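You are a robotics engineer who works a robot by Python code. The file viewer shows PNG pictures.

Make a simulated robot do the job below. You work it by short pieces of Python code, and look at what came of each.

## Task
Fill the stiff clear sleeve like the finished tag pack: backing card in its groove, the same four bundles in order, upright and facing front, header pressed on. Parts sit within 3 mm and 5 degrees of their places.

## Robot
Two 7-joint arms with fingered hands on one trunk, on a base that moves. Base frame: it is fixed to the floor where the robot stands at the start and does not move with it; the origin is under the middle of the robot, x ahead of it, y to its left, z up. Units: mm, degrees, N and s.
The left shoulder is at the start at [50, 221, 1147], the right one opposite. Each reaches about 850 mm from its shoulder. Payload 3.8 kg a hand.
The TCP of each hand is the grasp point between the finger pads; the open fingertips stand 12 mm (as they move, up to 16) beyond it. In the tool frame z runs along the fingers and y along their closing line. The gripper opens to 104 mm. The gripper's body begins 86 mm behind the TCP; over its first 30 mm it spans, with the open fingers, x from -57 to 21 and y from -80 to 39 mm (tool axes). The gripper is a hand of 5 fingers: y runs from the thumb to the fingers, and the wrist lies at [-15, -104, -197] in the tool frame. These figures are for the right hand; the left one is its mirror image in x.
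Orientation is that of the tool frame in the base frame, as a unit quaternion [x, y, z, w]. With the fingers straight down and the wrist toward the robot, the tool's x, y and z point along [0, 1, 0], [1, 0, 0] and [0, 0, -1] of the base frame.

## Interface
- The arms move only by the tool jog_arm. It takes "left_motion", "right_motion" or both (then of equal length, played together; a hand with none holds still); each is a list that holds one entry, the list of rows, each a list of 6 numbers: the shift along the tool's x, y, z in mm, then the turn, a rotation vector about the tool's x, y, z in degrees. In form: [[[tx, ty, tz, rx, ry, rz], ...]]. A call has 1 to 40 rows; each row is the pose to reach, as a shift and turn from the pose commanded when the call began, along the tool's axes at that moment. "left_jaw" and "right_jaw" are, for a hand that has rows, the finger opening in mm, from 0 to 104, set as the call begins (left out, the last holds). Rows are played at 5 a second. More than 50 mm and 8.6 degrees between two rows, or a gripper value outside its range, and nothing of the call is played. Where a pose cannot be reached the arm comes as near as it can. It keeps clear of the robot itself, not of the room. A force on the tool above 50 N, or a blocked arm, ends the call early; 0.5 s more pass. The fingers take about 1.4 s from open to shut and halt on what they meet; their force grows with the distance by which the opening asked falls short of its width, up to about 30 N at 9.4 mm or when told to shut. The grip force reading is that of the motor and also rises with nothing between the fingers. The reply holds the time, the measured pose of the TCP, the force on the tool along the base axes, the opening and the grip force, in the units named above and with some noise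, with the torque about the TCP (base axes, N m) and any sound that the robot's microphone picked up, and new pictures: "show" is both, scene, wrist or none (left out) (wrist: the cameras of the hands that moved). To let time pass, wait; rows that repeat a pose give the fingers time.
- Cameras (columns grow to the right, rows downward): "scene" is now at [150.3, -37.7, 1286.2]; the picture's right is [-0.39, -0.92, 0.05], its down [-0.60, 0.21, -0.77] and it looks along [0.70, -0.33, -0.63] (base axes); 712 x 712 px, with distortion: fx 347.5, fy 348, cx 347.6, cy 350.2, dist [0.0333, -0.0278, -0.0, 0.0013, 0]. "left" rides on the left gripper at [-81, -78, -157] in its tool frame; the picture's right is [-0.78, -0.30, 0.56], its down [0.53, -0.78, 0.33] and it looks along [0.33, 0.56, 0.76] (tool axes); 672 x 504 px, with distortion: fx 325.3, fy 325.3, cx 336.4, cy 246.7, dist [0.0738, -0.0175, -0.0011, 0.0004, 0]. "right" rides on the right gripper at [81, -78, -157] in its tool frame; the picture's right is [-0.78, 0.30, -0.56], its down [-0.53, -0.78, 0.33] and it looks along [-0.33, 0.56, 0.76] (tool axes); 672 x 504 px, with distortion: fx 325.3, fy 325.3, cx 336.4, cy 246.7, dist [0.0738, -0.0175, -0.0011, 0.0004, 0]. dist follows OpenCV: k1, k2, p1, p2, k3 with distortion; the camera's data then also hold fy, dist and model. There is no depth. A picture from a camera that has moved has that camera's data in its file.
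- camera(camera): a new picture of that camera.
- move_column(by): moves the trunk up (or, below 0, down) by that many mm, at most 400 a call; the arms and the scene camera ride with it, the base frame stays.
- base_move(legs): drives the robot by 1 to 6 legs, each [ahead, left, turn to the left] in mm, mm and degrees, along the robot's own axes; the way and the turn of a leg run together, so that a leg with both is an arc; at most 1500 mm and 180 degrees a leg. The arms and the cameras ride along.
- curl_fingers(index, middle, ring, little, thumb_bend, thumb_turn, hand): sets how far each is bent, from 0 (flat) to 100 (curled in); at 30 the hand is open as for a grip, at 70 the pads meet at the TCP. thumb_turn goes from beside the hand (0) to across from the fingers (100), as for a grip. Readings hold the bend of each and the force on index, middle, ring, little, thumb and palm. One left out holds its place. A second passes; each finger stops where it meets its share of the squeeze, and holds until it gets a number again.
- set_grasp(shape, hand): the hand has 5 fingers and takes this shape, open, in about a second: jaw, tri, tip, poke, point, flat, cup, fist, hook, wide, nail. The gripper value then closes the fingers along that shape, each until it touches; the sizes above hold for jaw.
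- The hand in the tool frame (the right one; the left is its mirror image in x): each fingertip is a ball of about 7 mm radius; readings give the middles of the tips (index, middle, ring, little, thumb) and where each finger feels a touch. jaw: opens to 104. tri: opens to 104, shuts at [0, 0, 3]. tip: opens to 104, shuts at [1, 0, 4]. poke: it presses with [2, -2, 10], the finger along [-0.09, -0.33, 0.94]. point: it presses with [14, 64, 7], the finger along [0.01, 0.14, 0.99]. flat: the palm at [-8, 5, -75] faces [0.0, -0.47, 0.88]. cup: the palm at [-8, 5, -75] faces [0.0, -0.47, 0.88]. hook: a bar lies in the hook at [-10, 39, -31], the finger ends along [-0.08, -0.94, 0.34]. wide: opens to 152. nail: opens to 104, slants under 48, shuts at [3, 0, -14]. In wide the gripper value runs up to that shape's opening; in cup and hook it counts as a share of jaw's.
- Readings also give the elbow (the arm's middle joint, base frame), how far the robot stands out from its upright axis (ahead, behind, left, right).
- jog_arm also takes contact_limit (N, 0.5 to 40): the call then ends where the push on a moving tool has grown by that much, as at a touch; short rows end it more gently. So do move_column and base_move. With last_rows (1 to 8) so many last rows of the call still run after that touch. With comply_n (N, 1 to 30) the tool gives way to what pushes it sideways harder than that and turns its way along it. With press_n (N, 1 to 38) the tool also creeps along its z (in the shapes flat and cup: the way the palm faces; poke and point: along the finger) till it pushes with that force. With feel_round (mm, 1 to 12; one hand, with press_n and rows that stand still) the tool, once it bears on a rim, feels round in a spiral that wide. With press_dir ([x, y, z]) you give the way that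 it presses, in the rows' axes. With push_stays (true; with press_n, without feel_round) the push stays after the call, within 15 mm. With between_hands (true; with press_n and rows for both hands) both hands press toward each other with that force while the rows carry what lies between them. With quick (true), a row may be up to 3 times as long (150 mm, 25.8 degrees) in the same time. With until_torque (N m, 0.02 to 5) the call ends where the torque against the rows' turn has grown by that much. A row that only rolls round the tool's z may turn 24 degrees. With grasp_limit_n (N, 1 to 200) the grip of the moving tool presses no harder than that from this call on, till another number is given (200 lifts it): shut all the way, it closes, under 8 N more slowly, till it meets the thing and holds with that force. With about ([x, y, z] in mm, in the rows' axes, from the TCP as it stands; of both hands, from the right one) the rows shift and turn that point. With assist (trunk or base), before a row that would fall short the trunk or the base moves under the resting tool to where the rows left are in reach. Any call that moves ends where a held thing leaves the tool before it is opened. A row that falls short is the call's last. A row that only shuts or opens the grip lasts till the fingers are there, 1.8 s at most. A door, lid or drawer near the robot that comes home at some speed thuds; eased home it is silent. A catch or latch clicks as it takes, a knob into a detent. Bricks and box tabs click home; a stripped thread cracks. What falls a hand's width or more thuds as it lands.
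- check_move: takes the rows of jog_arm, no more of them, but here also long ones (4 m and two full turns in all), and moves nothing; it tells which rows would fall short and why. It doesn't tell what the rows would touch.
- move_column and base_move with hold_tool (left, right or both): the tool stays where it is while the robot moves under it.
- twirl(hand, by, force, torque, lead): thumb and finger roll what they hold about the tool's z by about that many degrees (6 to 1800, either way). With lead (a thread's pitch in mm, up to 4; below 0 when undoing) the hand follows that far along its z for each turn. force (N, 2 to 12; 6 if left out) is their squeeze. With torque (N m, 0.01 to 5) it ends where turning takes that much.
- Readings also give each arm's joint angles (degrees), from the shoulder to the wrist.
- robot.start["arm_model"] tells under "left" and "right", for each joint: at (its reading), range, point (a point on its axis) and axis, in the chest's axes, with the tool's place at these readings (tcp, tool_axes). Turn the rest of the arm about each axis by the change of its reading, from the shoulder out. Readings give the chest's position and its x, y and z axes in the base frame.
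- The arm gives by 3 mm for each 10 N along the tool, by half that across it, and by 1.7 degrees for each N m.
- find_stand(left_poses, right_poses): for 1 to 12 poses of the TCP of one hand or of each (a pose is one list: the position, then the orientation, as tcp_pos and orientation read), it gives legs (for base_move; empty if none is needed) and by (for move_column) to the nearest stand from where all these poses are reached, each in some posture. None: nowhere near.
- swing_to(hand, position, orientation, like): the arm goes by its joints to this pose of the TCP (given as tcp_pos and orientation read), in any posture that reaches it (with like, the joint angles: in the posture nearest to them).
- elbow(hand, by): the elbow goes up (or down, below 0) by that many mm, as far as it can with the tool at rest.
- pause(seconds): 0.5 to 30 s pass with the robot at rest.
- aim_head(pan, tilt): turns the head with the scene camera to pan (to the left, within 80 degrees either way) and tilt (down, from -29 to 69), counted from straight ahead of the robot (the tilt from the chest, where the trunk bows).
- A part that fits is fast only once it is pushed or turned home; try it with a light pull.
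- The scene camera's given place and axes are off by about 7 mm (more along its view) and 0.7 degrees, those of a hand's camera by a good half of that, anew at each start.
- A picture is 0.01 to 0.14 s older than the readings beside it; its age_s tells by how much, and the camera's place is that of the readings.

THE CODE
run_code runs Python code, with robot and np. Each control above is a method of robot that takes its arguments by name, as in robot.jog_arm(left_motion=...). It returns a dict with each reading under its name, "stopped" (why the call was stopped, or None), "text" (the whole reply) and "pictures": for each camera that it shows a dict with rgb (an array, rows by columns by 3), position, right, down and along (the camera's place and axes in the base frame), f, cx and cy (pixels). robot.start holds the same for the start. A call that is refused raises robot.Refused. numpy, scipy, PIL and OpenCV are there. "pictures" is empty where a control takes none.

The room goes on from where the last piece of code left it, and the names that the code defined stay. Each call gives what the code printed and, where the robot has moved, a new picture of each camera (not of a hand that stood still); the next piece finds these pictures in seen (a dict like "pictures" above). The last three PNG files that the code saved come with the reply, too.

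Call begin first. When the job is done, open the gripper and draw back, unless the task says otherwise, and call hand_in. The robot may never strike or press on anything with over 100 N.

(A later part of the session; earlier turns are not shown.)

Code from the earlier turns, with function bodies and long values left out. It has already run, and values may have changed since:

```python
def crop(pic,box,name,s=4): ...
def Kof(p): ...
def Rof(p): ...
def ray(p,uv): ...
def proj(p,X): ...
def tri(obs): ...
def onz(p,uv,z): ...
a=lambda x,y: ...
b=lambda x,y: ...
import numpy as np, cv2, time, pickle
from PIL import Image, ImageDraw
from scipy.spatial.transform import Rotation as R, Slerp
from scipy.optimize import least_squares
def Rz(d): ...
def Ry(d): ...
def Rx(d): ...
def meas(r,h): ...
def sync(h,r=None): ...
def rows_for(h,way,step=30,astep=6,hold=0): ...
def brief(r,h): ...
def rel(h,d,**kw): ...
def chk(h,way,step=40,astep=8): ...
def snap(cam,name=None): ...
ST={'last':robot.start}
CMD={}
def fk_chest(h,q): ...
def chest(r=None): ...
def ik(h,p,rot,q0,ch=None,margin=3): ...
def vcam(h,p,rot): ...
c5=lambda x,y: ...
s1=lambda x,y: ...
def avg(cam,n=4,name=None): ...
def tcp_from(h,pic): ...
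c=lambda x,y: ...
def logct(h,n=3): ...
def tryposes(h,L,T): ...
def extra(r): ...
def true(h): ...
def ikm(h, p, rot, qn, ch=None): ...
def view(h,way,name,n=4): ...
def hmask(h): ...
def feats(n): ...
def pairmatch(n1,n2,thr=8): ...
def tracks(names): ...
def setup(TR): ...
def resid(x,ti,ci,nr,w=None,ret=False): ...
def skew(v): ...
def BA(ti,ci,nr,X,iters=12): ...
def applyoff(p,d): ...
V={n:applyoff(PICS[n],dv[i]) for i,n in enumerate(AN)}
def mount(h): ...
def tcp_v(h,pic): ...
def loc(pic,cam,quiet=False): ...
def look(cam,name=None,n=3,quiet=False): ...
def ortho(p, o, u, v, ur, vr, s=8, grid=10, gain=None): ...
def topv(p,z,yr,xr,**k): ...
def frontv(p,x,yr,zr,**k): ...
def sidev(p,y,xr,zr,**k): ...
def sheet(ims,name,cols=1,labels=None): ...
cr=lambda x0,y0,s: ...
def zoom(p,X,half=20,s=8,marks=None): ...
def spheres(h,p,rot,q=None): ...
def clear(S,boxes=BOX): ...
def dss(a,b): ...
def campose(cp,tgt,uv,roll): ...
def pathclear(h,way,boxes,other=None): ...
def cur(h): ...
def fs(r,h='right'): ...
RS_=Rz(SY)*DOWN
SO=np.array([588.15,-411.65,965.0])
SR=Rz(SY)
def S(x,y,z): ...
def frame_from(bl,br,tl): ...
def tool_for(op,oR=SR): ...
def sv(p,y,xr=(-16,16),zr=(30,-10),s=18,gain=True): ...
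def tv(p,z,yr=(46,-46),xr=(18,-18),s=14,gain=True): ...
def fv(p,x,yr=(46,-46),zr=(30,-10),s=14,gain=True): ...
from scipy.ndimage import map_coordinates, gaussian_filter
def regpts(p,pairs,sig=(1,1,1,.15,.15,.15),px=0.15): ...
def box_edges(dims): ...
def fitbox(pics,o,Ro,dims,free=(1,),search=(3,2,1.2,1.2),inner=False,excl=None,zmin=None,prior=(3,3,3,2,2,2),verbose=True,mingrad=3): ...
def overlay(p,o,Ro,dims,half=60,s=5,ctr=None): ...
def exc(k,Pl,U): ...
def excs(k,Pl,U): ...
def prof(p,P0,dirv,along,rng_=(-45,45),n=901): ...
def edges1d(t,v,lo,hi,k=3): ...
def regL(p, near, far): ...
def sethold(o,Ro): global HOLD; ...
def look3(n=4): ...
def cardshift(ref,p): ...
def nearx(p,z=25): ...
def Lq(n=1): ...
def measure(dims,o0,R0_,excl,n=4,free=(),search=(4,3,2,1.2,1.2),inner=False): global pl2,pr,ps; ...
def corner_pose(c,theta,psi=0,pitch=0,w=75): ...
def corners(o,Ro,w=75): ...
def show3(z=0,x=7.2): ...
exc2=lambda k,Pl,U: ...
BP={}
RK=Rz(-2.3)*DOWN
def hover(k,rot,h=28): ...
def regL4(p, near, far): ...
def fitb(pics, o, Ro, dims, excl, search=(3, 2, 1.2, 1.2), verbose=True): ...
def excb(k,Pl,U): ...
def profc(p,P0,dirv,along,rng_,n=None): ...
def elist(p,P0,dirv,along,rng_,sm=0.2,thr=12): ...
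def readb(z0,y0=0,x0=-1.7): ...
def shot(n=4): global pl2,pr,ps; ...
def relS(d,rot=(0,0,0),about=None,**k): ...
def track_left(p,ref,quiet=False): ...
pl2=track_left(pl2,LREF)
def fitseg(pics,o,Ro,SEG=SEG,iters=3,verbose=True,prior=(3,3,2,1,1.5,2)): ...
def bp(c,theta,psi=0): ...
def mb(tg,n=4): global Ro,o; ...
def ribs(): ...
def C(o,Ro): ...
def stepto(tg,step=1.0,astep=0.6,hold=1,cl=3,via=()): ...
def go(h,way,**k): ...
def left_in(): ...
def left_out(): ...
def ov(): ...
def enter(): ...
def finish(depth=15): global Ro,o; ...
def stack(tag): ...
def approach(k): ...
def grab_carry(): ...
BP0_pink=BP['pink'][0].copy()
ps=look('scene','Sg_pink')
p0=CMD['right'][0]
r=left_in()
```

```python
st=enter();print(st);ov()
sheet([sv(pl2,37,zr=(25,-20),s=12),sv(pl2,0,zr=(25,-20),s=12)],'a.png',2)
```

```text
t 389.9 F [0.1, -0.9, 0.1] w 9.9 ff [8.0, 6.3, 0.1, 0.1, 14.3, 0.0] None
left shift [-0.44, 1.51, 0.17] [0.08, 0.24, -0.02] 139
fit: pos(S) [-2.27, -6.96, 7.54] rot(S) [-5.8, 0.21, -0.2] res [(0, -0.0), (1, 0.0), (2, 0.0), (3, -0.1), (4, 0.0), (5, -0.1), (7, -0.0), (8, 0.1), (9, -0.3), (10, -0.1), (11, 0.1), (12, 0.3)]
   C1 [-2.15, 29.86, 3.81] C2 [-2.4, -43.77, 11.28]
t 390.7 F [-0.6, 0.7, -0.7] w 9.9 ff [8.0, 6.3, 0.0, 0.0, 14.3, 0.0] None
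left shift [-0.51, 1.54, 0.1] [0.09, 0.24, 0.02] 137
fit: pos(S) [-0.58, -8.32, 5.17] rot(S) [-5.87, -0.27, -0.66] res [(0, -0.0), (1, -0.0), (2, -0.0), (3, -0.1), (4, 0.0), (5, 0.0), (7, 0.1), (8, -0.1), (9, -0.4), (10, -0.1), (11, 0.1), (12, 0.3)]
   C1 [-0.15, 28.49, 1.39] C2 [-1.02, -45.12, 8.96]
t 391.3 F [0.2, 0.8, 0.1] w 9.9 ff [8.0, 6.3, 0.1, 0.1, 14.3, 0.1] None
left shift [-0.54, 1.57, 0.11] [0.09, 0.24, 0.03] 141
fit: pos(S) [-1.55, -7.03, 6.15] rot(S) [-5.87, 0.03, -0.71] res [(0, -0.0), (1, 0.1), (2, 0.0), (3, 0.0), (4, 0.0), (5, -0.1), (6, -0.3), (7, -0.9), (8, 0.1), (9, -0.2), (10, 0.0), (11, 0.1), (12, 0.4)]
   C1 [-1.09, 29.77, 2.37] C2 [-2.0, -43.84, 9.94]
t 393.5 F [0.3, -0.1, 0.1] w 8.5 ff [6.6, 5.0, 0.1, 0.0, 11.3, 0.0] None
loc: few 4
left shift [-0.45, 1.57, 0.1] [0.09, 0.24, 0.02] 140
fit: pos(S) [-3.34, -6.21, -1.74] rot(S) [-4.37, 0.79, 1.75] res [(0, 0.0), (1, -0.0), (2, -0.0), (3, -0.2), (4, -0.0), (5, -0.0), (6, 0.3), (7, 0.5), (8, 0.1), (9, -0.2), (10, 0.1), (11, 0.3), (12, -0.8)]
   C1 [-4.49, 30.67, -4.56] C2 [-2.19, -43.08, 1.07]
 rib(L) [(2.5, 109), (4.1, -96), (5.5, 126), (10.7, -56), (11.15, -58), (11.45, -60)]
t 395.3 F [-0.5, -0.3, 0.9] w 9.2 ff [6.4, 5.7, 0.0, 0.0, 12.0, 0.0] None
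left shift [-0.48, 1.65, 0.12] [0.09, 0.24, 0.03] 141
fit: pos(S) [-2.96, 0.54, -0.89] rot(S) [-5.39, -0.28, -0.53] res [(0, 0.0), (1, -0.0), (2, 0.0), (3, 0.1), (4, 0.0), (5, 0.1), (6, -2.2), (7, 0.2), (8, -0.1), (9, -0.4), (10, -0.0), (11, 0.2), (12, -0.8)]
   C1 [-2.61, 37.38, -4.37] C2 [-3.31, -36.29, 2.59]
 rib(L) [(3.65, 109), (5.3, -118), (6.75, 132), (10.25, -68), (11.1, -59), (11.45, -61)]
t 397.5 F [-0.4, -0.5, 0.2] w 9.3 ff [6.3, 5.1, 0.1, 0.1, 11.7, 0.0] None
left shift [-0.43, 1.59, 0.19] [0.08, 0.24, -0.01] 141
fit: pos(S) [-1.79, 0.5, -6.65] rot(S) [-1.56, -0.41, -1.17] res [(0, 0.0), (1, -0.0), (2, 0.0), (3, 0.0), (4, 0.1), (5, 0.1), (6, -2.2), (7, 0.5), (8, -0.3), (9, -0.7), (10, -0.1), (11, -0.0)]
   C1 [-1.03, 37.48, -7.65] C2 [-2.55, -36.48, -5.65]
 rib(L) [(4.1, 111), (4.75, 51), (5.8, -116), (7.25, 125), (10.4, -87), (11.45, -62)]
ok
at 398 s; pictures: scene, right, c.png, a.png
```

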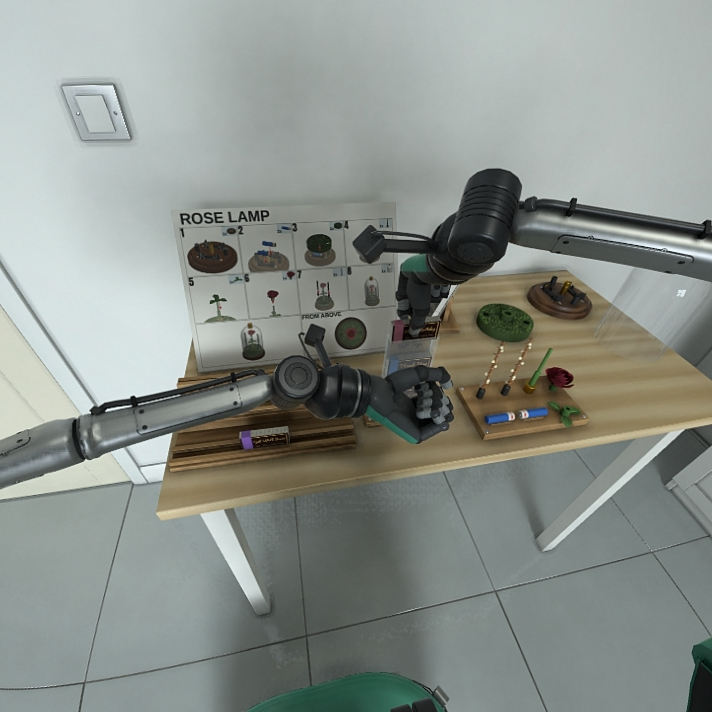

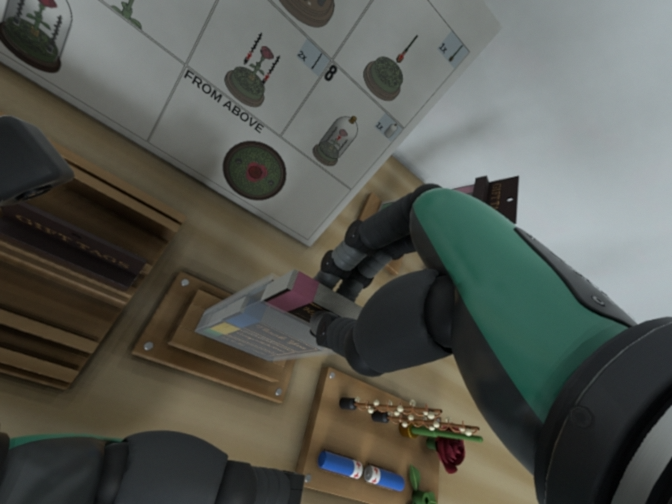

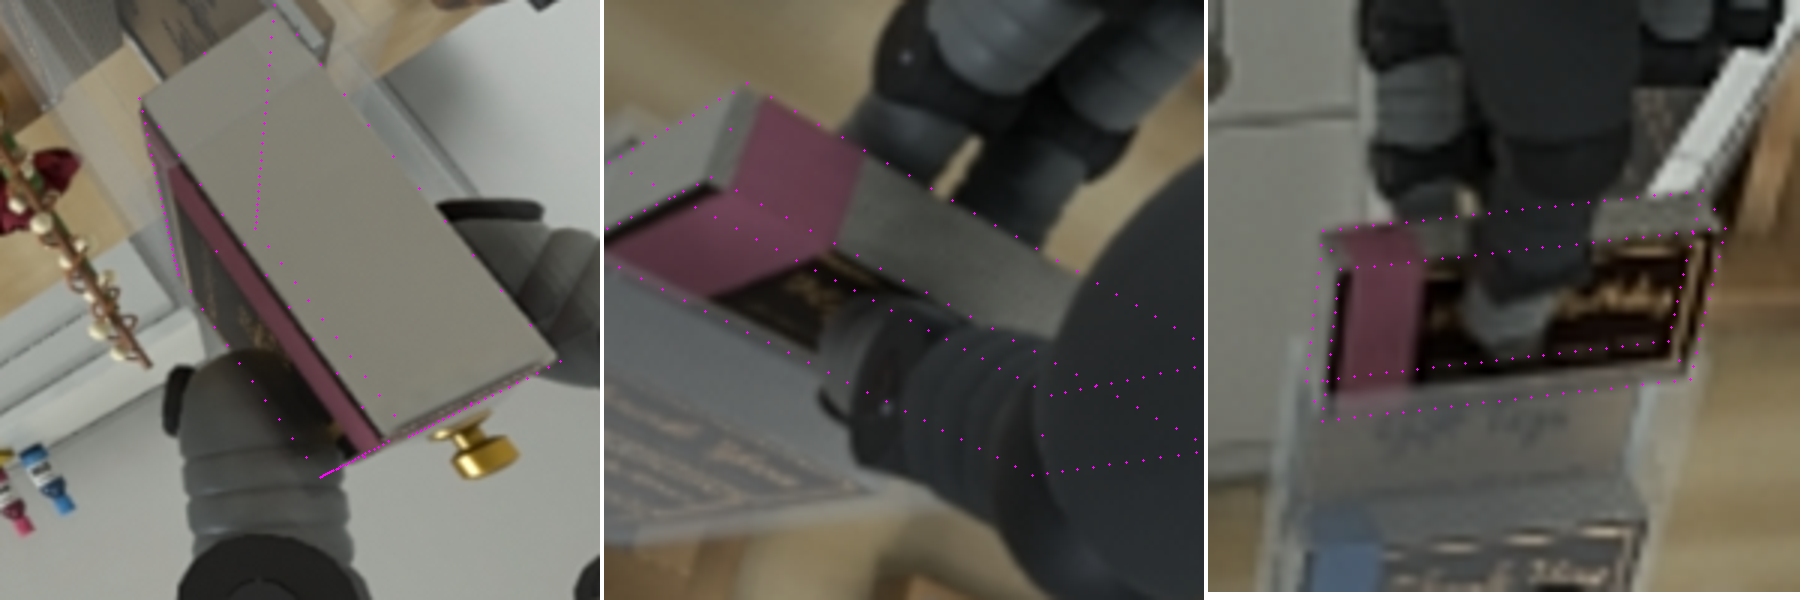

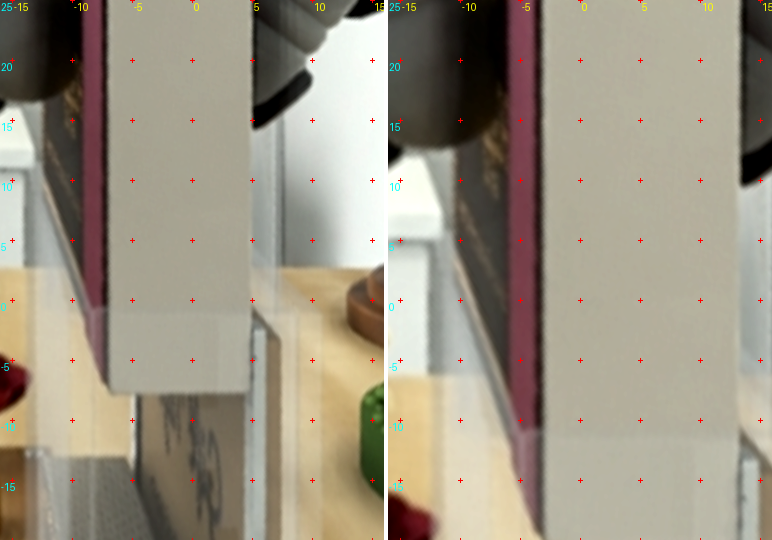

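```python
finish(16)
shot();sheet([sv(pl2,37,zr=(12,-45),s=12),sv(pl2,0,zr=(12,-45),s=12)],'c.png',2)
left_out();stack('4')
```

```text
t 399.7 F [0.5, 0.1, -0.1] w 9.3 ff [6.5, 5.1, 0.0, 0.1, 11.4, 0.1] None
left shift [-0.45, 1.39, 0.15] [0.08, 0.23, -0.03] 138
right t 402.5 pos [ 587.9 -406.4  979.9] err [ 1.1 -0.7  0.9] rerr [-0.   0.2 -0.2] F [0.1, -0.2, 0.5] w 30.5 gf 0.0 ff [0.1, 0.0, 0.1, 0.0, 0.0, 0.0] stop None
right t 403.5 pos [ 587.2 -406.5 1010. ] err [ 0.4 -0.8  1. ] rerr [-0.   0.2 -0.2] F [-0.5, 0.7, 0.5] w 30.5 gf 0.0 ff [0.0, 0.1, 0.0, 0.1, 0.0, 0.0] stop None
left shift [-0.5, 1.62, 0.1] [0.09, 0.24, 0.03] 142
left t 408.3 pos [ 359.5  110.5 1014.1] err [-0.5  0.5  4.1] rerr [ 0.4 -0.2  0.1] F [-0.3, 0.5, -0.4] w 0.2 gf 0.1 ff [0.0, 0.1, 0.0, 0.0, 0.0, 0.0] stop None
loc right 193 138 0.34 [-0.77 -0.41 -0.27 -0.04  0.03 -0.04]
loc scene 109 99 0.25 [ 0.07 -0.05  0.01  0.   -0.03 -0.03]
at 408 s; pictures: scene, right, left, a.png, c.png, b.png
```

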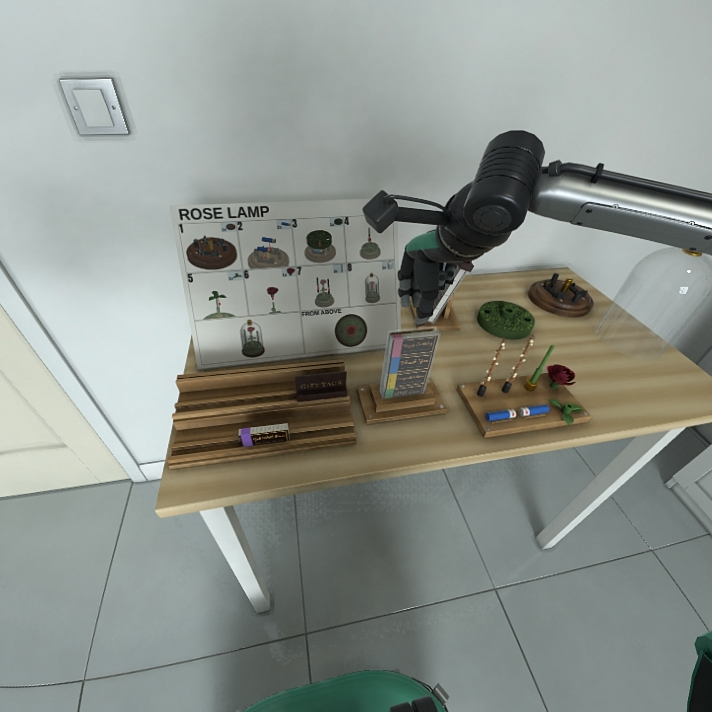

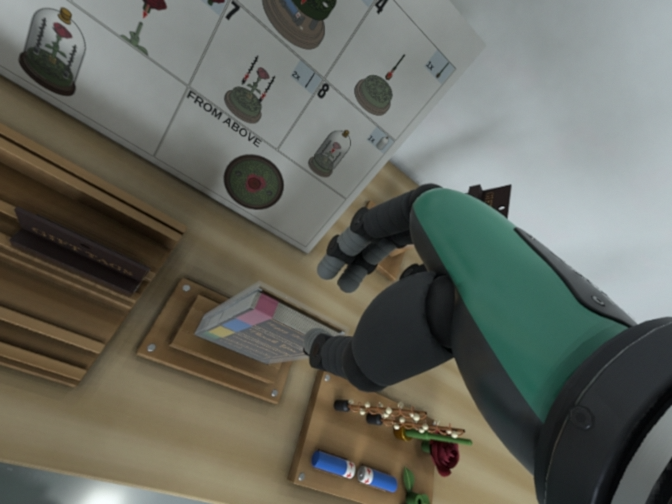

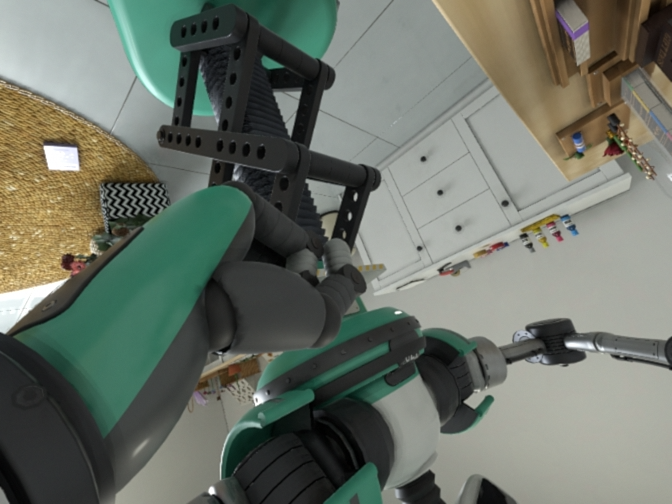

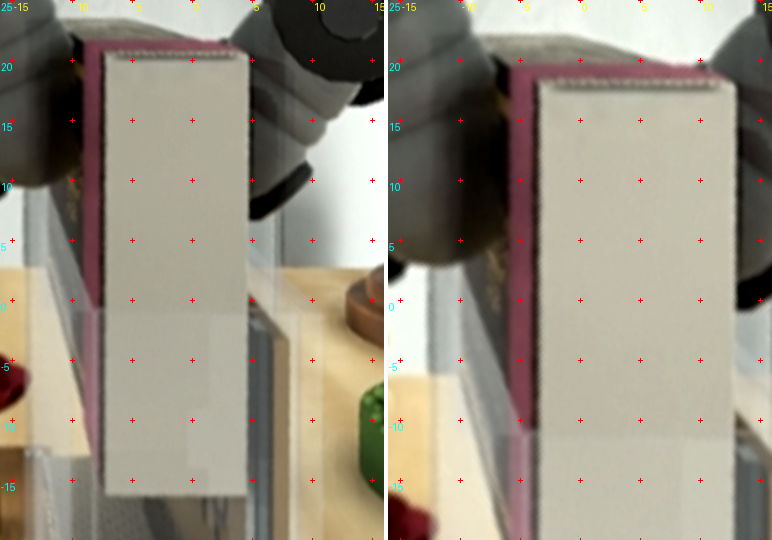

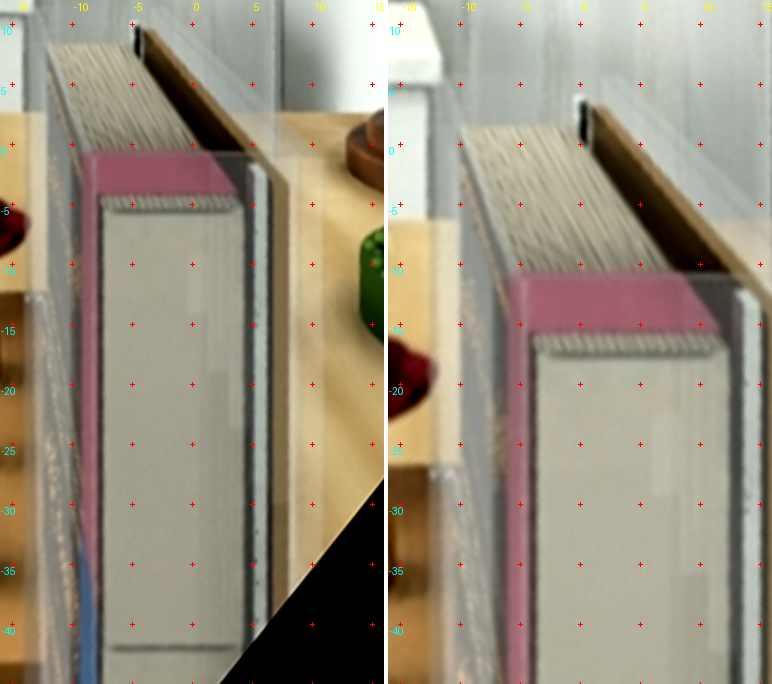

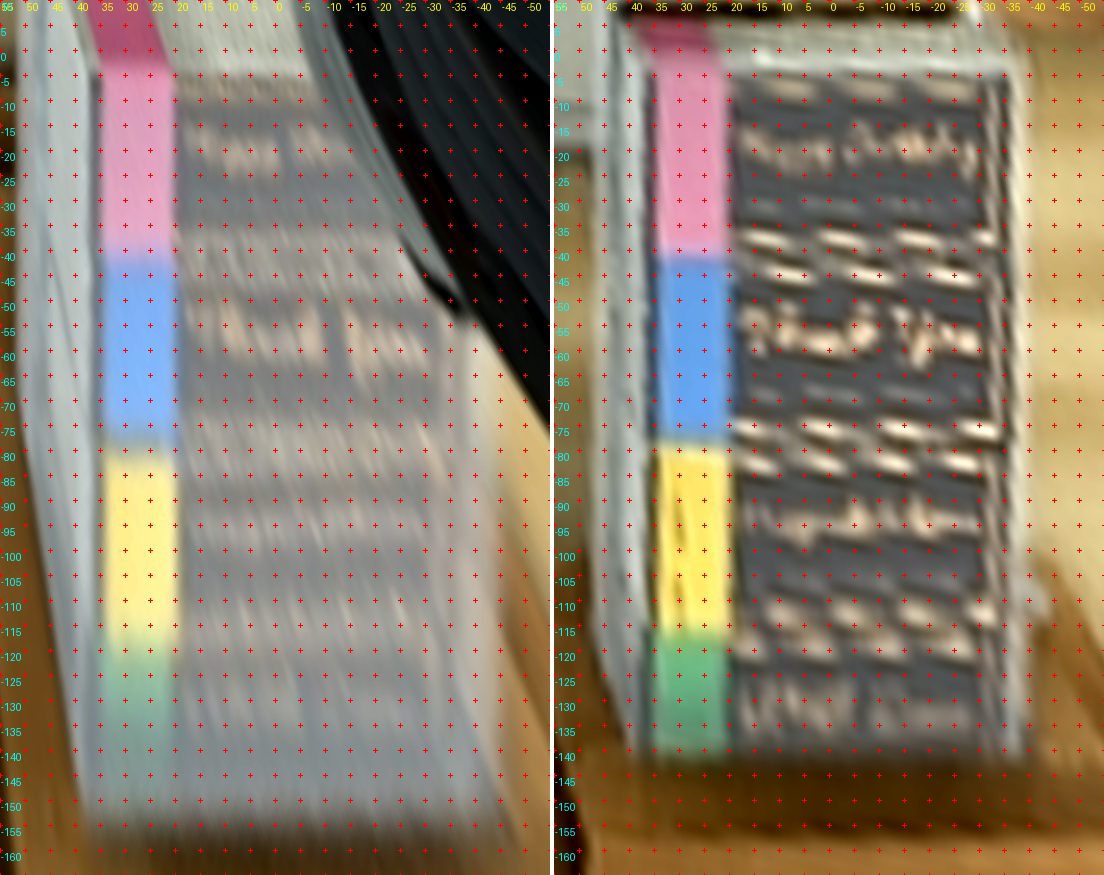

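```python
ims=[]
for n in ['R2','R3','R16','L4']:
    p=V[n];uv=proj(p,[850,-605,965])[0];print(n,p['position'],uv)
    x0,y0=int(uv[0])-75,int(uv[1])-75
    ims.append(Image.fromarray(p['rgb']).crop((x0,y0,x0+150,y0+150)).resize((750,750),Image.BICUBIC))
sheet(ims,'a.png',2)
# views containing the header on the rack
L=[]
for n,p in V.items():
    c=(np.array([600,-265,860])-p['position'])@Rof(p)
    if c[2]>0:
        uv=proj(p,[600,-265,860])[0]
        if 40<uv[0]<630 and 40<uv[1]<470 and np.hypot(c[0],c[1])<1.3*c[2]: L.append((round(float(np.linalg.norm(c))),n,np.round(p['position']).tolist(),np.round(uv).tolist()))
L.sort();print(*L[:25],sep='\n')
```

```text
R2 [ 675.9 -379.1 1240.8] [263.6 122.3]
R3 [ 460.6 -772.6 1198.8] [214.4 201.2]
R16 [ 650.4 -220.1 1221. ] [335.2  64.5]
L4 [ 406.9 -127.8 1166.3] [377.3 129.7]
(162, 'Ry2', [612.0, -348.0, 999.0], [315.0, 430.0])
(234, 'Ry1', [613.0, -347.0, 1079.0], [248.0, 416.0])
(255, 'Rg_pink', [527.0, -80.0, 1020.0], [447.0, 373.0])
(279, 'Rh_pink', [529.0, -82.0, 1058.0], [406.0, 378.0])
(287, 'R23', [579.0, -185.0, 1134.0], [224.0, 401.0])
(297, 'R67', [511.0, -321.0, 1138.0], [75.0, 236.0])
(297, 'R75', [515.0, -318.0, 1140.0], [83.0, 238.0])
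(297, 'Rc1', [487.0, -336.0, 1125.0], [70.0, 242.0])
(298, 'R65', [509.0, -302.0, 1141.0], [56.0, 228.0])
(298, 'R73', [514.0, -297.0, 1143.0], [64.0, 234.0])
(299, 'R58', [507.0, -306.0, 1141.0], [56.0, 233.0])
(299, 'R60', [506.0, -325.0, 1137.0], [79.0, 232.0])
(299, 'R64', [511.0, -309.0, 1142.0], [41.0, 220.0])
(300, 'R57', [507.0, -312.0, 1141.0], [43.0, 225.0])
(301, 'R74', [514.0, -311.0, 1145.0], [75.0, 242.0])
(302, 'R52', [502.0, -332.0, 1138.0], [86.0, 231.0])
(302, 'R66', [511.0, -317.0, 1144.0], [69.0, 235.0])
(302, 'R72', [511.0, -309.0, 1145.0], [64.0, 222.0])
(303, 'R59', [506.0, -319.0, 1143.0], [72.0, 239.0])
(304, 'R50', [504.0, -310.0, 1145.0], [66.0, 225.0])
(307, 'R49', [504.0, -319.0, 1146.0], [57.0, 218.0])
(307, 'R55', [507.0, -312.0, 1148.0], [44.0, 228.0])
(307, 'R56', [508.0, -313.0, 1149.0], [40.0, 228.0])
(308, 'R54', [505.0, -314.0, 1149.0], [43.0, 227.0])
(308, 'R62', [511.0, -311.0, 1151.0], [46.0, 228.0])
at 408 s; pictures: a.png
```

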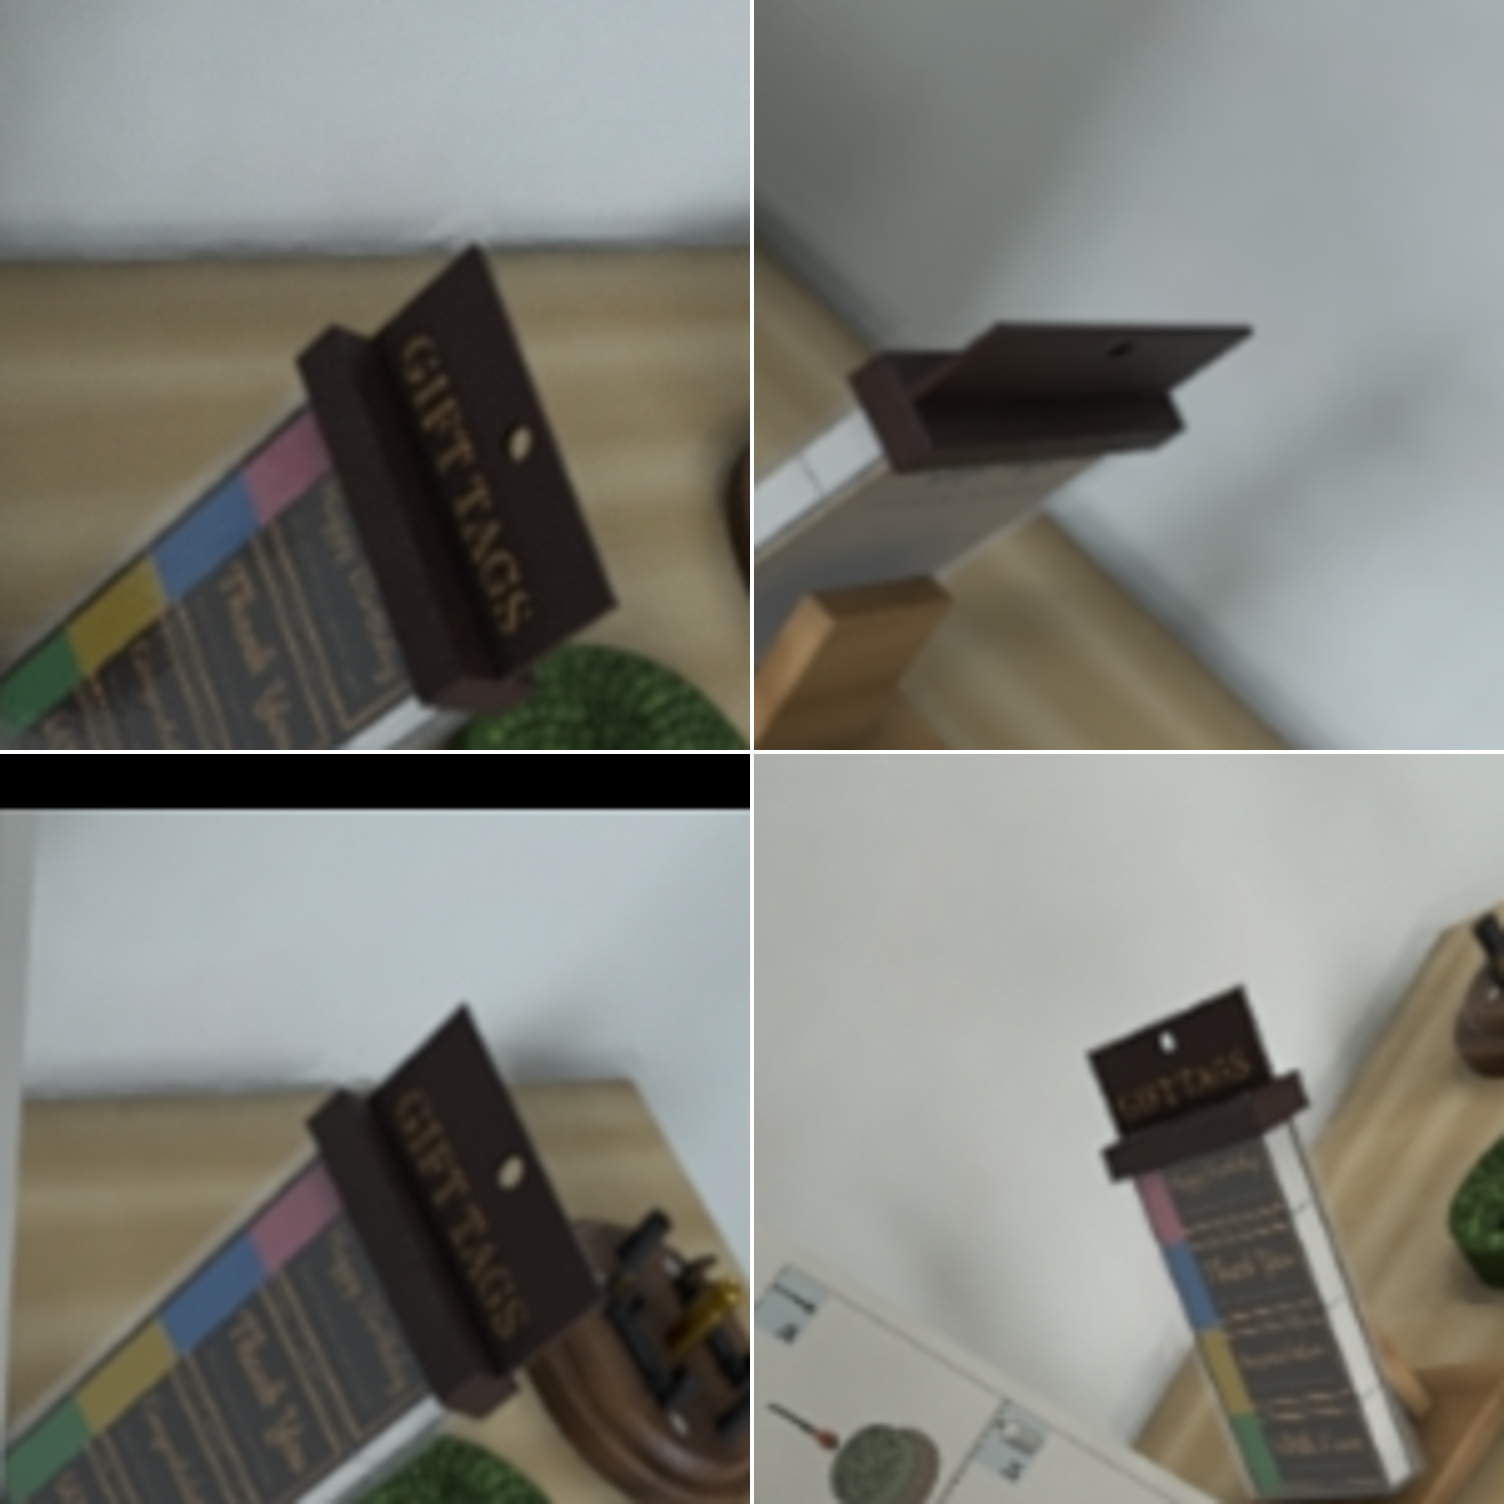

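```python
ims=[]
def cropat(p,P,half=70,s=5,gamma=0.6):
    uv=proj(p,P)[0];x0,y0=int(uv[0])-half,int(uv[1])-half
    a=(255*(p['rgb']/255.)**gamma).astype(np.uint8)
    return Image.fromarray(a).crop((x0,y0,x0+2*half,y0+2*half)).resize((2*half*s,)*2,Image.BICUBIC)
sheet([cropat(V[n],[600,-265,862],h,s) for n,h,s in (('Ry2',100,3),('Ry1',75,4),('Rd4',75,4),('R75',75,4),('Rh_pink',75,4),('Sd4',37,8))],'a.png',3)
for n in V:
    if n.startswith('R') and n[1:].isdigit() and int(n[1:])<26 or n.startswith('L') and n[1:].isdigit() and int(n[1:])<12:
        p=V[n];c=(np.array([600,-265,860])-p['position'])@Rof(p);uv=proj(p,[600,-265,860])[0]
        print(n,np.round(p['position']).tolist(),np.round(uv).tolist(),round(float(c[2])))
```

```text
R1 [480.0, -399.0, 1280.0] [31.0, 221.0] 340
R2 [676.0, -379.0, 1241.0] [-80.0, 625.0] 213
R3 [461.0, -773.0, 1199.0] [-314.0, 58.0] 261
R4 [580.0, -408.0, 1218.0] [-121.0, 288.0] 234
R5 [580.0, -410.0, 1169.0] [-161.0, 265.0] 197
R6 [687.0, -298.0, 1235.0] [34.0, 543.0] 245
R7 [478.0, -400.0, 1171.0] [11.0, 162.0] 257
R8 [421.0, -437.0, 1171.0] [186.0, 133.0] 346
R9 [441.0, -240.0, 1182.0] [227.0, 243.0] 341
R10 [439.0, -138.0, 1151.0] [321.0, 283.0] 353
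R11 [460.0, -141.0, 1181.0] [301.0, 305.0] 364
R12 [348.0, -319.0, 1159.0] [355.0, 286.0] 392
R13 [389.0, -339.0, 1291.0] [148.0, 201.0] 419
R14 [440.0, -79.0, 1139.0] [368.0, 308.0] 363
R15 [559.0, -79.0, 1205.0] [302.0, 421.0] 347
R16 [650.0, -220.0, 1221.0] [176.0, 405.0] 304
R17 [424.0, -249.0, 1179.0] [140.0, 353.0] 303
R18 [478.0, -381.0, 1220.0] [273.0, 330.0] 379
R19 [589.0, -411.0, 1220.0] [261.0, 378.0] 353
R20 [419.0, -440.0, 1260.0] [33.0, 146.0] 345
L1 [440.0, -213.0, 1214.0] [523.0, 209.0] 340
L2 [425.0, -163.0, 1214.0] [419.0, 237.0] 395
L3 [483.0, -96.0, 1214.0] [375.0, 297.0] 402
L4 [407.0, -128.0, 1166.0] [469.0, 334.0] 349
L5 [532.0, -309.0, 1213.0] [516.0, 303.0] 316
L6 [408.0, -53.0, 1133.0] [483.0, 70.0] 326
L7 [546.0, -272.0, 1016.0] [23730789.0, 176850129.0] 5
L8 [583.0, -271.0, 1001.0] [9672.0, 31255.0] 24
R21 [578.0, -185.0, 1202.0] [202.0, 399.0] 300
R22 [579.0, -186.0, 1165.0] [212.0, 400.0] 271
R23 [579.0, -185.0, 1134.0] [224.0, 401.0] 248
R24 [579.0, -185.0, 1205.0] [200.0, 400.0] 302
L9 [602.0, -271.0, 996.0] [1189.0, 2223.0] 34
R25 [501.0, -325.0, 1277.0] [53.0, 303.0] 329
L10 [602.0, -271.0, 996.0] [1146.0, 2127.0] 34
L11 [602.0, -271.0, 996.0] [1147.0, 2129.0] 34
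at 408 s; pictures: a.png
```

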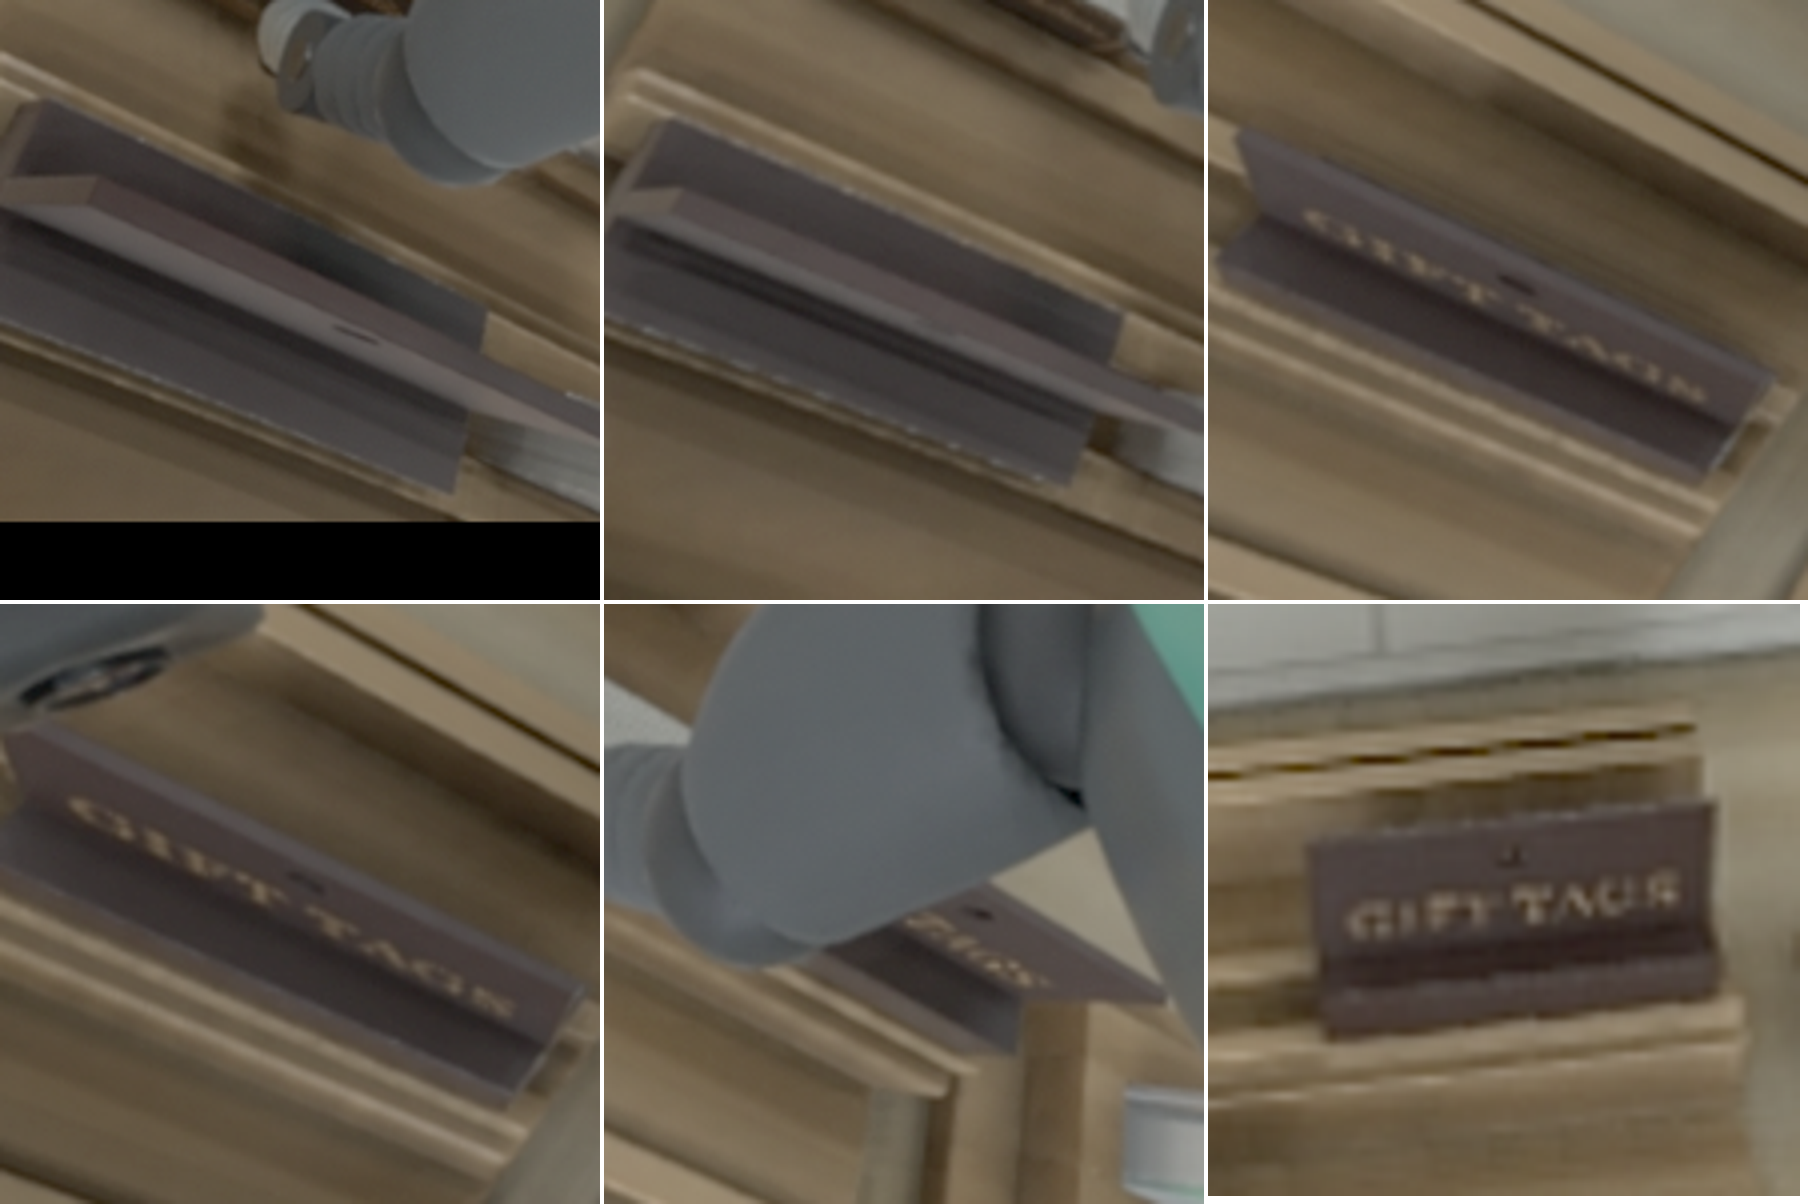

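```python
def hboxes(d):
    D_,W_,H_,T_,Ht,xo=d
    return [(np.array([-D_/2,-W_/2,0]),np.array([D_/2,W_/2,H_])),(np.array([xo-T_/2,-W_/2,H_]),np.array([xo+T_/2,W_/2,Ht]))]
def bedges(lo,hi):
    E=[]
    for ax in range(3):
        a1,a2=[i for i in range(3) if i!=ax]
        for s1 in(0,1):
            for s2 in(0,1):
                a=lo.copy();a[a1]=(lo,hi)[s1][a1];a[a2]=(lo,hi)[s2][a2];b=a.copy();b[ax]=hi[ax]
                n1=np.zeros(3);n1[a1]=2*s1-1;n2=np.zeros(3);n2[a2]=2*s2-1
                E.append((a,b,n1,n2))
    return E
def hedges(d): return [e for lo,hi in hboxes(d) for e in bedges(lo,hi)]
def hits(c,P,boxes):
    dv=P-c;out=np.zeros(len(P),bool)
    for lo,hi in boxes:
        with np.errstate(divide='ignore',invalid='ignore'):
            t0=(lo-c)/dv;t1=(hi-c)/dv
        out|=np.nanmax(np.minimum(t0,t1),1)<np.nanmin(np.maximum(t0,t1),1)
    return out
def hsil(p,o,Ro,d,sp=2.0):
    cl=Ro.inv().apply(p['position']-o);out=[];B=hboxes(d)
    for ei,(a,b,n1,n2) in enumerate(hedges(d)):
        if ((cl-a)@n1>0)==((cl-a)@n2>0): continue
        uv=proj(p,o+Ro.apply([a,b]));L=np.linalg.norm(uv[1]-uv[0])
        if not 5<L<2000: continue
        t=np.linspace(0,1,int(min(L/sp,50))+2)[1:-1];t=t[(t*L>1.8)&((1-t)*L>1.8)]
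        if not len(t): continue
        Pl=a+(b-a)*t[:,None];nn=np.cross(b-a,Pl-cl);nn/=np.linalg.norm(nn,axis=1)[:,None];nn*=np.sign(nn@(n1+n2))[:,None]
        px=np.linalg.norm(Pl-cl,axis=1)[:,None]/p['f']
        ok=~hits(cl,Pl+nn*px*0.3,B)&~hits(cl,Pl+nn*px*2.5,B)
        Pw=o+Ro.apply(Pl);U=proj(p,Pw);T=proj(p,Pw+Ro.apply(b-a)*1e-3)-U;T/=np.linalg.norm(T,axis=1)[:,None];N=np.c_[-T[:,1],T[:,0]]
        N*=np.sign(((proj(p,Pw+Ro.apply(nn)*.1)-U)*N).sum(1))[:,None]
        cz=(Pw-p['position'])@Rof(p);ok&=(cz[:,2]>20)&(np.hypot(cz[:,0],cz[:,1])<1.35*cz[:,2])&(U[:,0]>3)&(U[:,1]>3)&(U[:,0]<p['rgb'].shape[1]-4)&(U[:,1]<p['rgb'].shape[0]-4)
        out+=[(ei,t[i],Pl[i],U[i],N[i],T[i]) for i in np.where(ok)[0]]
    return out
def fith(pics,o,Ro,d,free=(),search=(4,2.5,1.5,1.5),excl=None,prior=(3,3,3,2,2,2),verbose=True,mingrad=5,dark=75,shift=0):
    d=np.array(d,float);o=np.array(o,float);G=[gaussian_filter(p['rgb'].astype(float).mean(2),.4) for p in pics];o0,R0_,d0=o.copy(),Ro,d.copy();nf=len(free)
    for sr in search:
        obs=[]
        for k,p in enumerate(pics):
            for ei,t,Pl,U,N,T in hsil(p,o,Ro,d):
                if excl and excl(k,ei,Pl,U): continue
                ss=np.arange(-sr-2,sr+2.01,.1);v=0
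                for dt in(-.8,0,.8):
                    xy=U+ss[:,None]*N+dt*T;v=v+map_coordinates(G[k],[xy[:,1],xy[:,0]],order=1)/3
                g=(v[10:]-v[:-10])[10:-10];sm=ss[15:-15];ins=v[:-30]
                g2=np.where(ins<dark,g,-1);j=g2.argmax()
                if j in(0,len(g)-1) or g2[j]<mingrad: continue
                ww=np.clip(g-0.6*g[j],0,None)*(np.abs(sm-sm[j])<1.2);d_=(ww*sm).sum()/ww.sum()
                obs.append((k,ei,t,U+d_*N,N,min(1,g[j]/20)))
        K,EI,TT,UU,NN,W=[np.array([x[i] for x in obs]) for i in range(6)]
        def unpack(x):
            dd=d0.copy();dd[list(free)]+=x[6:6+nf];return o0+x[:3],R.from_rotvec(np.radians(x[3:6]))*R0_,dd
        def res_(x):
            o_,R_,dd=unpack(x);E=hedges(dd);A_=np.array([e[0] for e in E]);B_=np.array([e[1] for e in E]);Pw=o_+R_.apply(A_[EI]+(B_[EI]-A_[EI])*TT[:,None]);e=np.zeros(len(K))
            for k,p in enumerate(pics):
                m=K==k
                if m.any(): e[m]=((proj(p,Pw[m])+(x[6+nf+2*k:8+nf+2*k] if shift else 0)-UU[m])*NN[m]).sum(1)
            return e
        x0=np.r_[o-o0,(Ro*R0_.inv()).as_rotvec(degrees=True),(d-d0)[list(free)],np.zeros(2*len(pics) if shift else 0)]
        s=least_squares(lambda x:np.r_[res_(x)*W/0.3,x[:6]/np.array(prior),x[6:6+nf]/2,x[6+nf:]/(shift or 1)],x0,loss='cauchy',f_scale=1.0)
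        o,Ro,d=unpack(s.x);e=res_(s.x)
    if verbose:
        print('hfit: S',np.round(SR.inv().apply(o-SO),2).tolist(),'world',np.round(o,2).tolist(),'rot(S)',np.round((SR.inv()*Ro).as_rotvec(degrees=True),2).tolist(),'dims',np.round(d,2).tolist())
        if verbose>1: print('   ',[(k,ei,int(((K==k)&(EI==ei)).sum()),round(float(np.median(e[(K==k)&(EI==ei)])),2)) for k in range(len(pics)) for ei in range(24) if ((K==k)&(EI==ei)).any()], np.round(s.x[6+nf:],1).tolist())
    return o,Ro,d
def hov(p,o,Ro,d,half=70,s=4,gamma=0.7,ctr=(0,0,22)):
    uv=proj(p,o+Ro.apply(ctr))[0];x0,y0=int(uv[0])-half,int(uv[1])-half
    im=Image.fromarray((255*(p['rgb']/255.)**gamma).astype(np.uint8)).crop((x0,y0,x0+2*half,y0+2*half)).resize((2*half*s,)*2,Image.BICUBIC);D=ImageDraw.Draw(im)
    for ei,t,Pl,m,N,T in hsil(p,o,Ro,d,sp=4):
        xx,yy=(m[0]-x0+.5)*s,(m[1]-y0+.5)*s;D.ellipse([xx-1,yy-1,xx+1,yy+1],fill=(0,255,0))
    return im
names=['Ry2','Ry1','Rd4','R23','R9','R10','R12','L2','Sd4']
oh,Rh,HD=fith([V[n] for n in names],[601,-265.3,840],Rz(-2.3),(26,85,12,3,47.5,0),free=(0,1,2,3,4,5),verbose=2,shift=0.3,dark=60)
sheet([hov(V[n],oh,Rh,HD,*hs) for n,hs in zip(names,[(150,2),(100,3),(75,4),(75,4),(60,5),(60,5),(60,5),(60,5),(37,8)])],'a.png',3)
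```

```text
hfit: S [9.95, 145.77, -128.41] world [600.44, -266.06, 836.59] rot(S) [-0.09, 4.83, -1.33] dims [26.55, 83.9, 15.11, 2.96, 47.54, -3.64]
    [(0, 0, 14, 0.01), (0, 3, 7, 0.01), (0, 5, 34, 0.01), (0, 7, 47, -0.07), (0, 8, 4, 0.06), (0, 10, 1, -0.96), (0, 17, 11, -0.3), (0, 19, 16, 0.01), (1, 0, 5, -0.48), (1, 3, 7, -0.27), (1, 5, 50, 0.03), (1, 7, 43, 0.01), (1, 19, 10, 0.06), (1, 21, 4, -0.59), (2, 0, 15, 0.49), (2, 4, 50, -0.0), (2, 9, 2, 0.18), (2, 21, 4, 0.78), (3, 1, 10, -0.23), (3, 2, 2, -0.95), (3, 4, 50, -0.02), (3, 7, 2, 1.17), (3, 8, 3, -0.91), (3, 11, 1, 1.09), (3, 19, 3, -0.54), (3, 20, 3, 1.02), (4, 1, 3, -0.14), (4, 4, 41, -0.01), (4, 8, 3, -0.16), (4, 9, 1, -0.48), (4, 19, 7, -0.42), (4, 20, 8, 0.14), (4, 21, 1, -0.24), (5, 2, 2, -0.12), (5, 4, 35, -0.08), (5, 7, 1, 0.91), (5, 8, 1, -0.23), (5, 19, 25, 1.74), (5, 20, 9, 0.14), (6, 0, 6, 0.9), (6, 3, 1, -0.08), (6, 4, 34, 0.08), (6, 9, 1, -0.12), (6, 19, 24, 0.98), (6, 21, 6, 0.17), (7, 1, 2, 0.03), (7, 2, 5, 1.55), (7, 4, 33, -0.03), (7, 7, 1, 0.9), (7, 8, 1, -0.3), (7, 11, 1, 0.6), (7, 19, 17, 1.81), (7, 20, 8, 0.3), (7, 23, 1, 0.19), (8, 1, 1, -0.24), (8, 3, 3, -0.33), (8, 4, 24, 0.11), (8, 8, 1, -0.54), (8, 9, 1, -0.77), (8, 19, 25, 0.56), (8, 20, 7, -0.09), (8, 21, 6, -0.38)] [-0.3, -0.0, 0.1, 0.6, -0.2, 0.3, -0.1, 0.5, 0.1, 0.0, -0.1, -0.4, -0.0, -0.3, -0.3, -0.0, 0.1, -0.2]
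at 408 s; pictures: a.png
```

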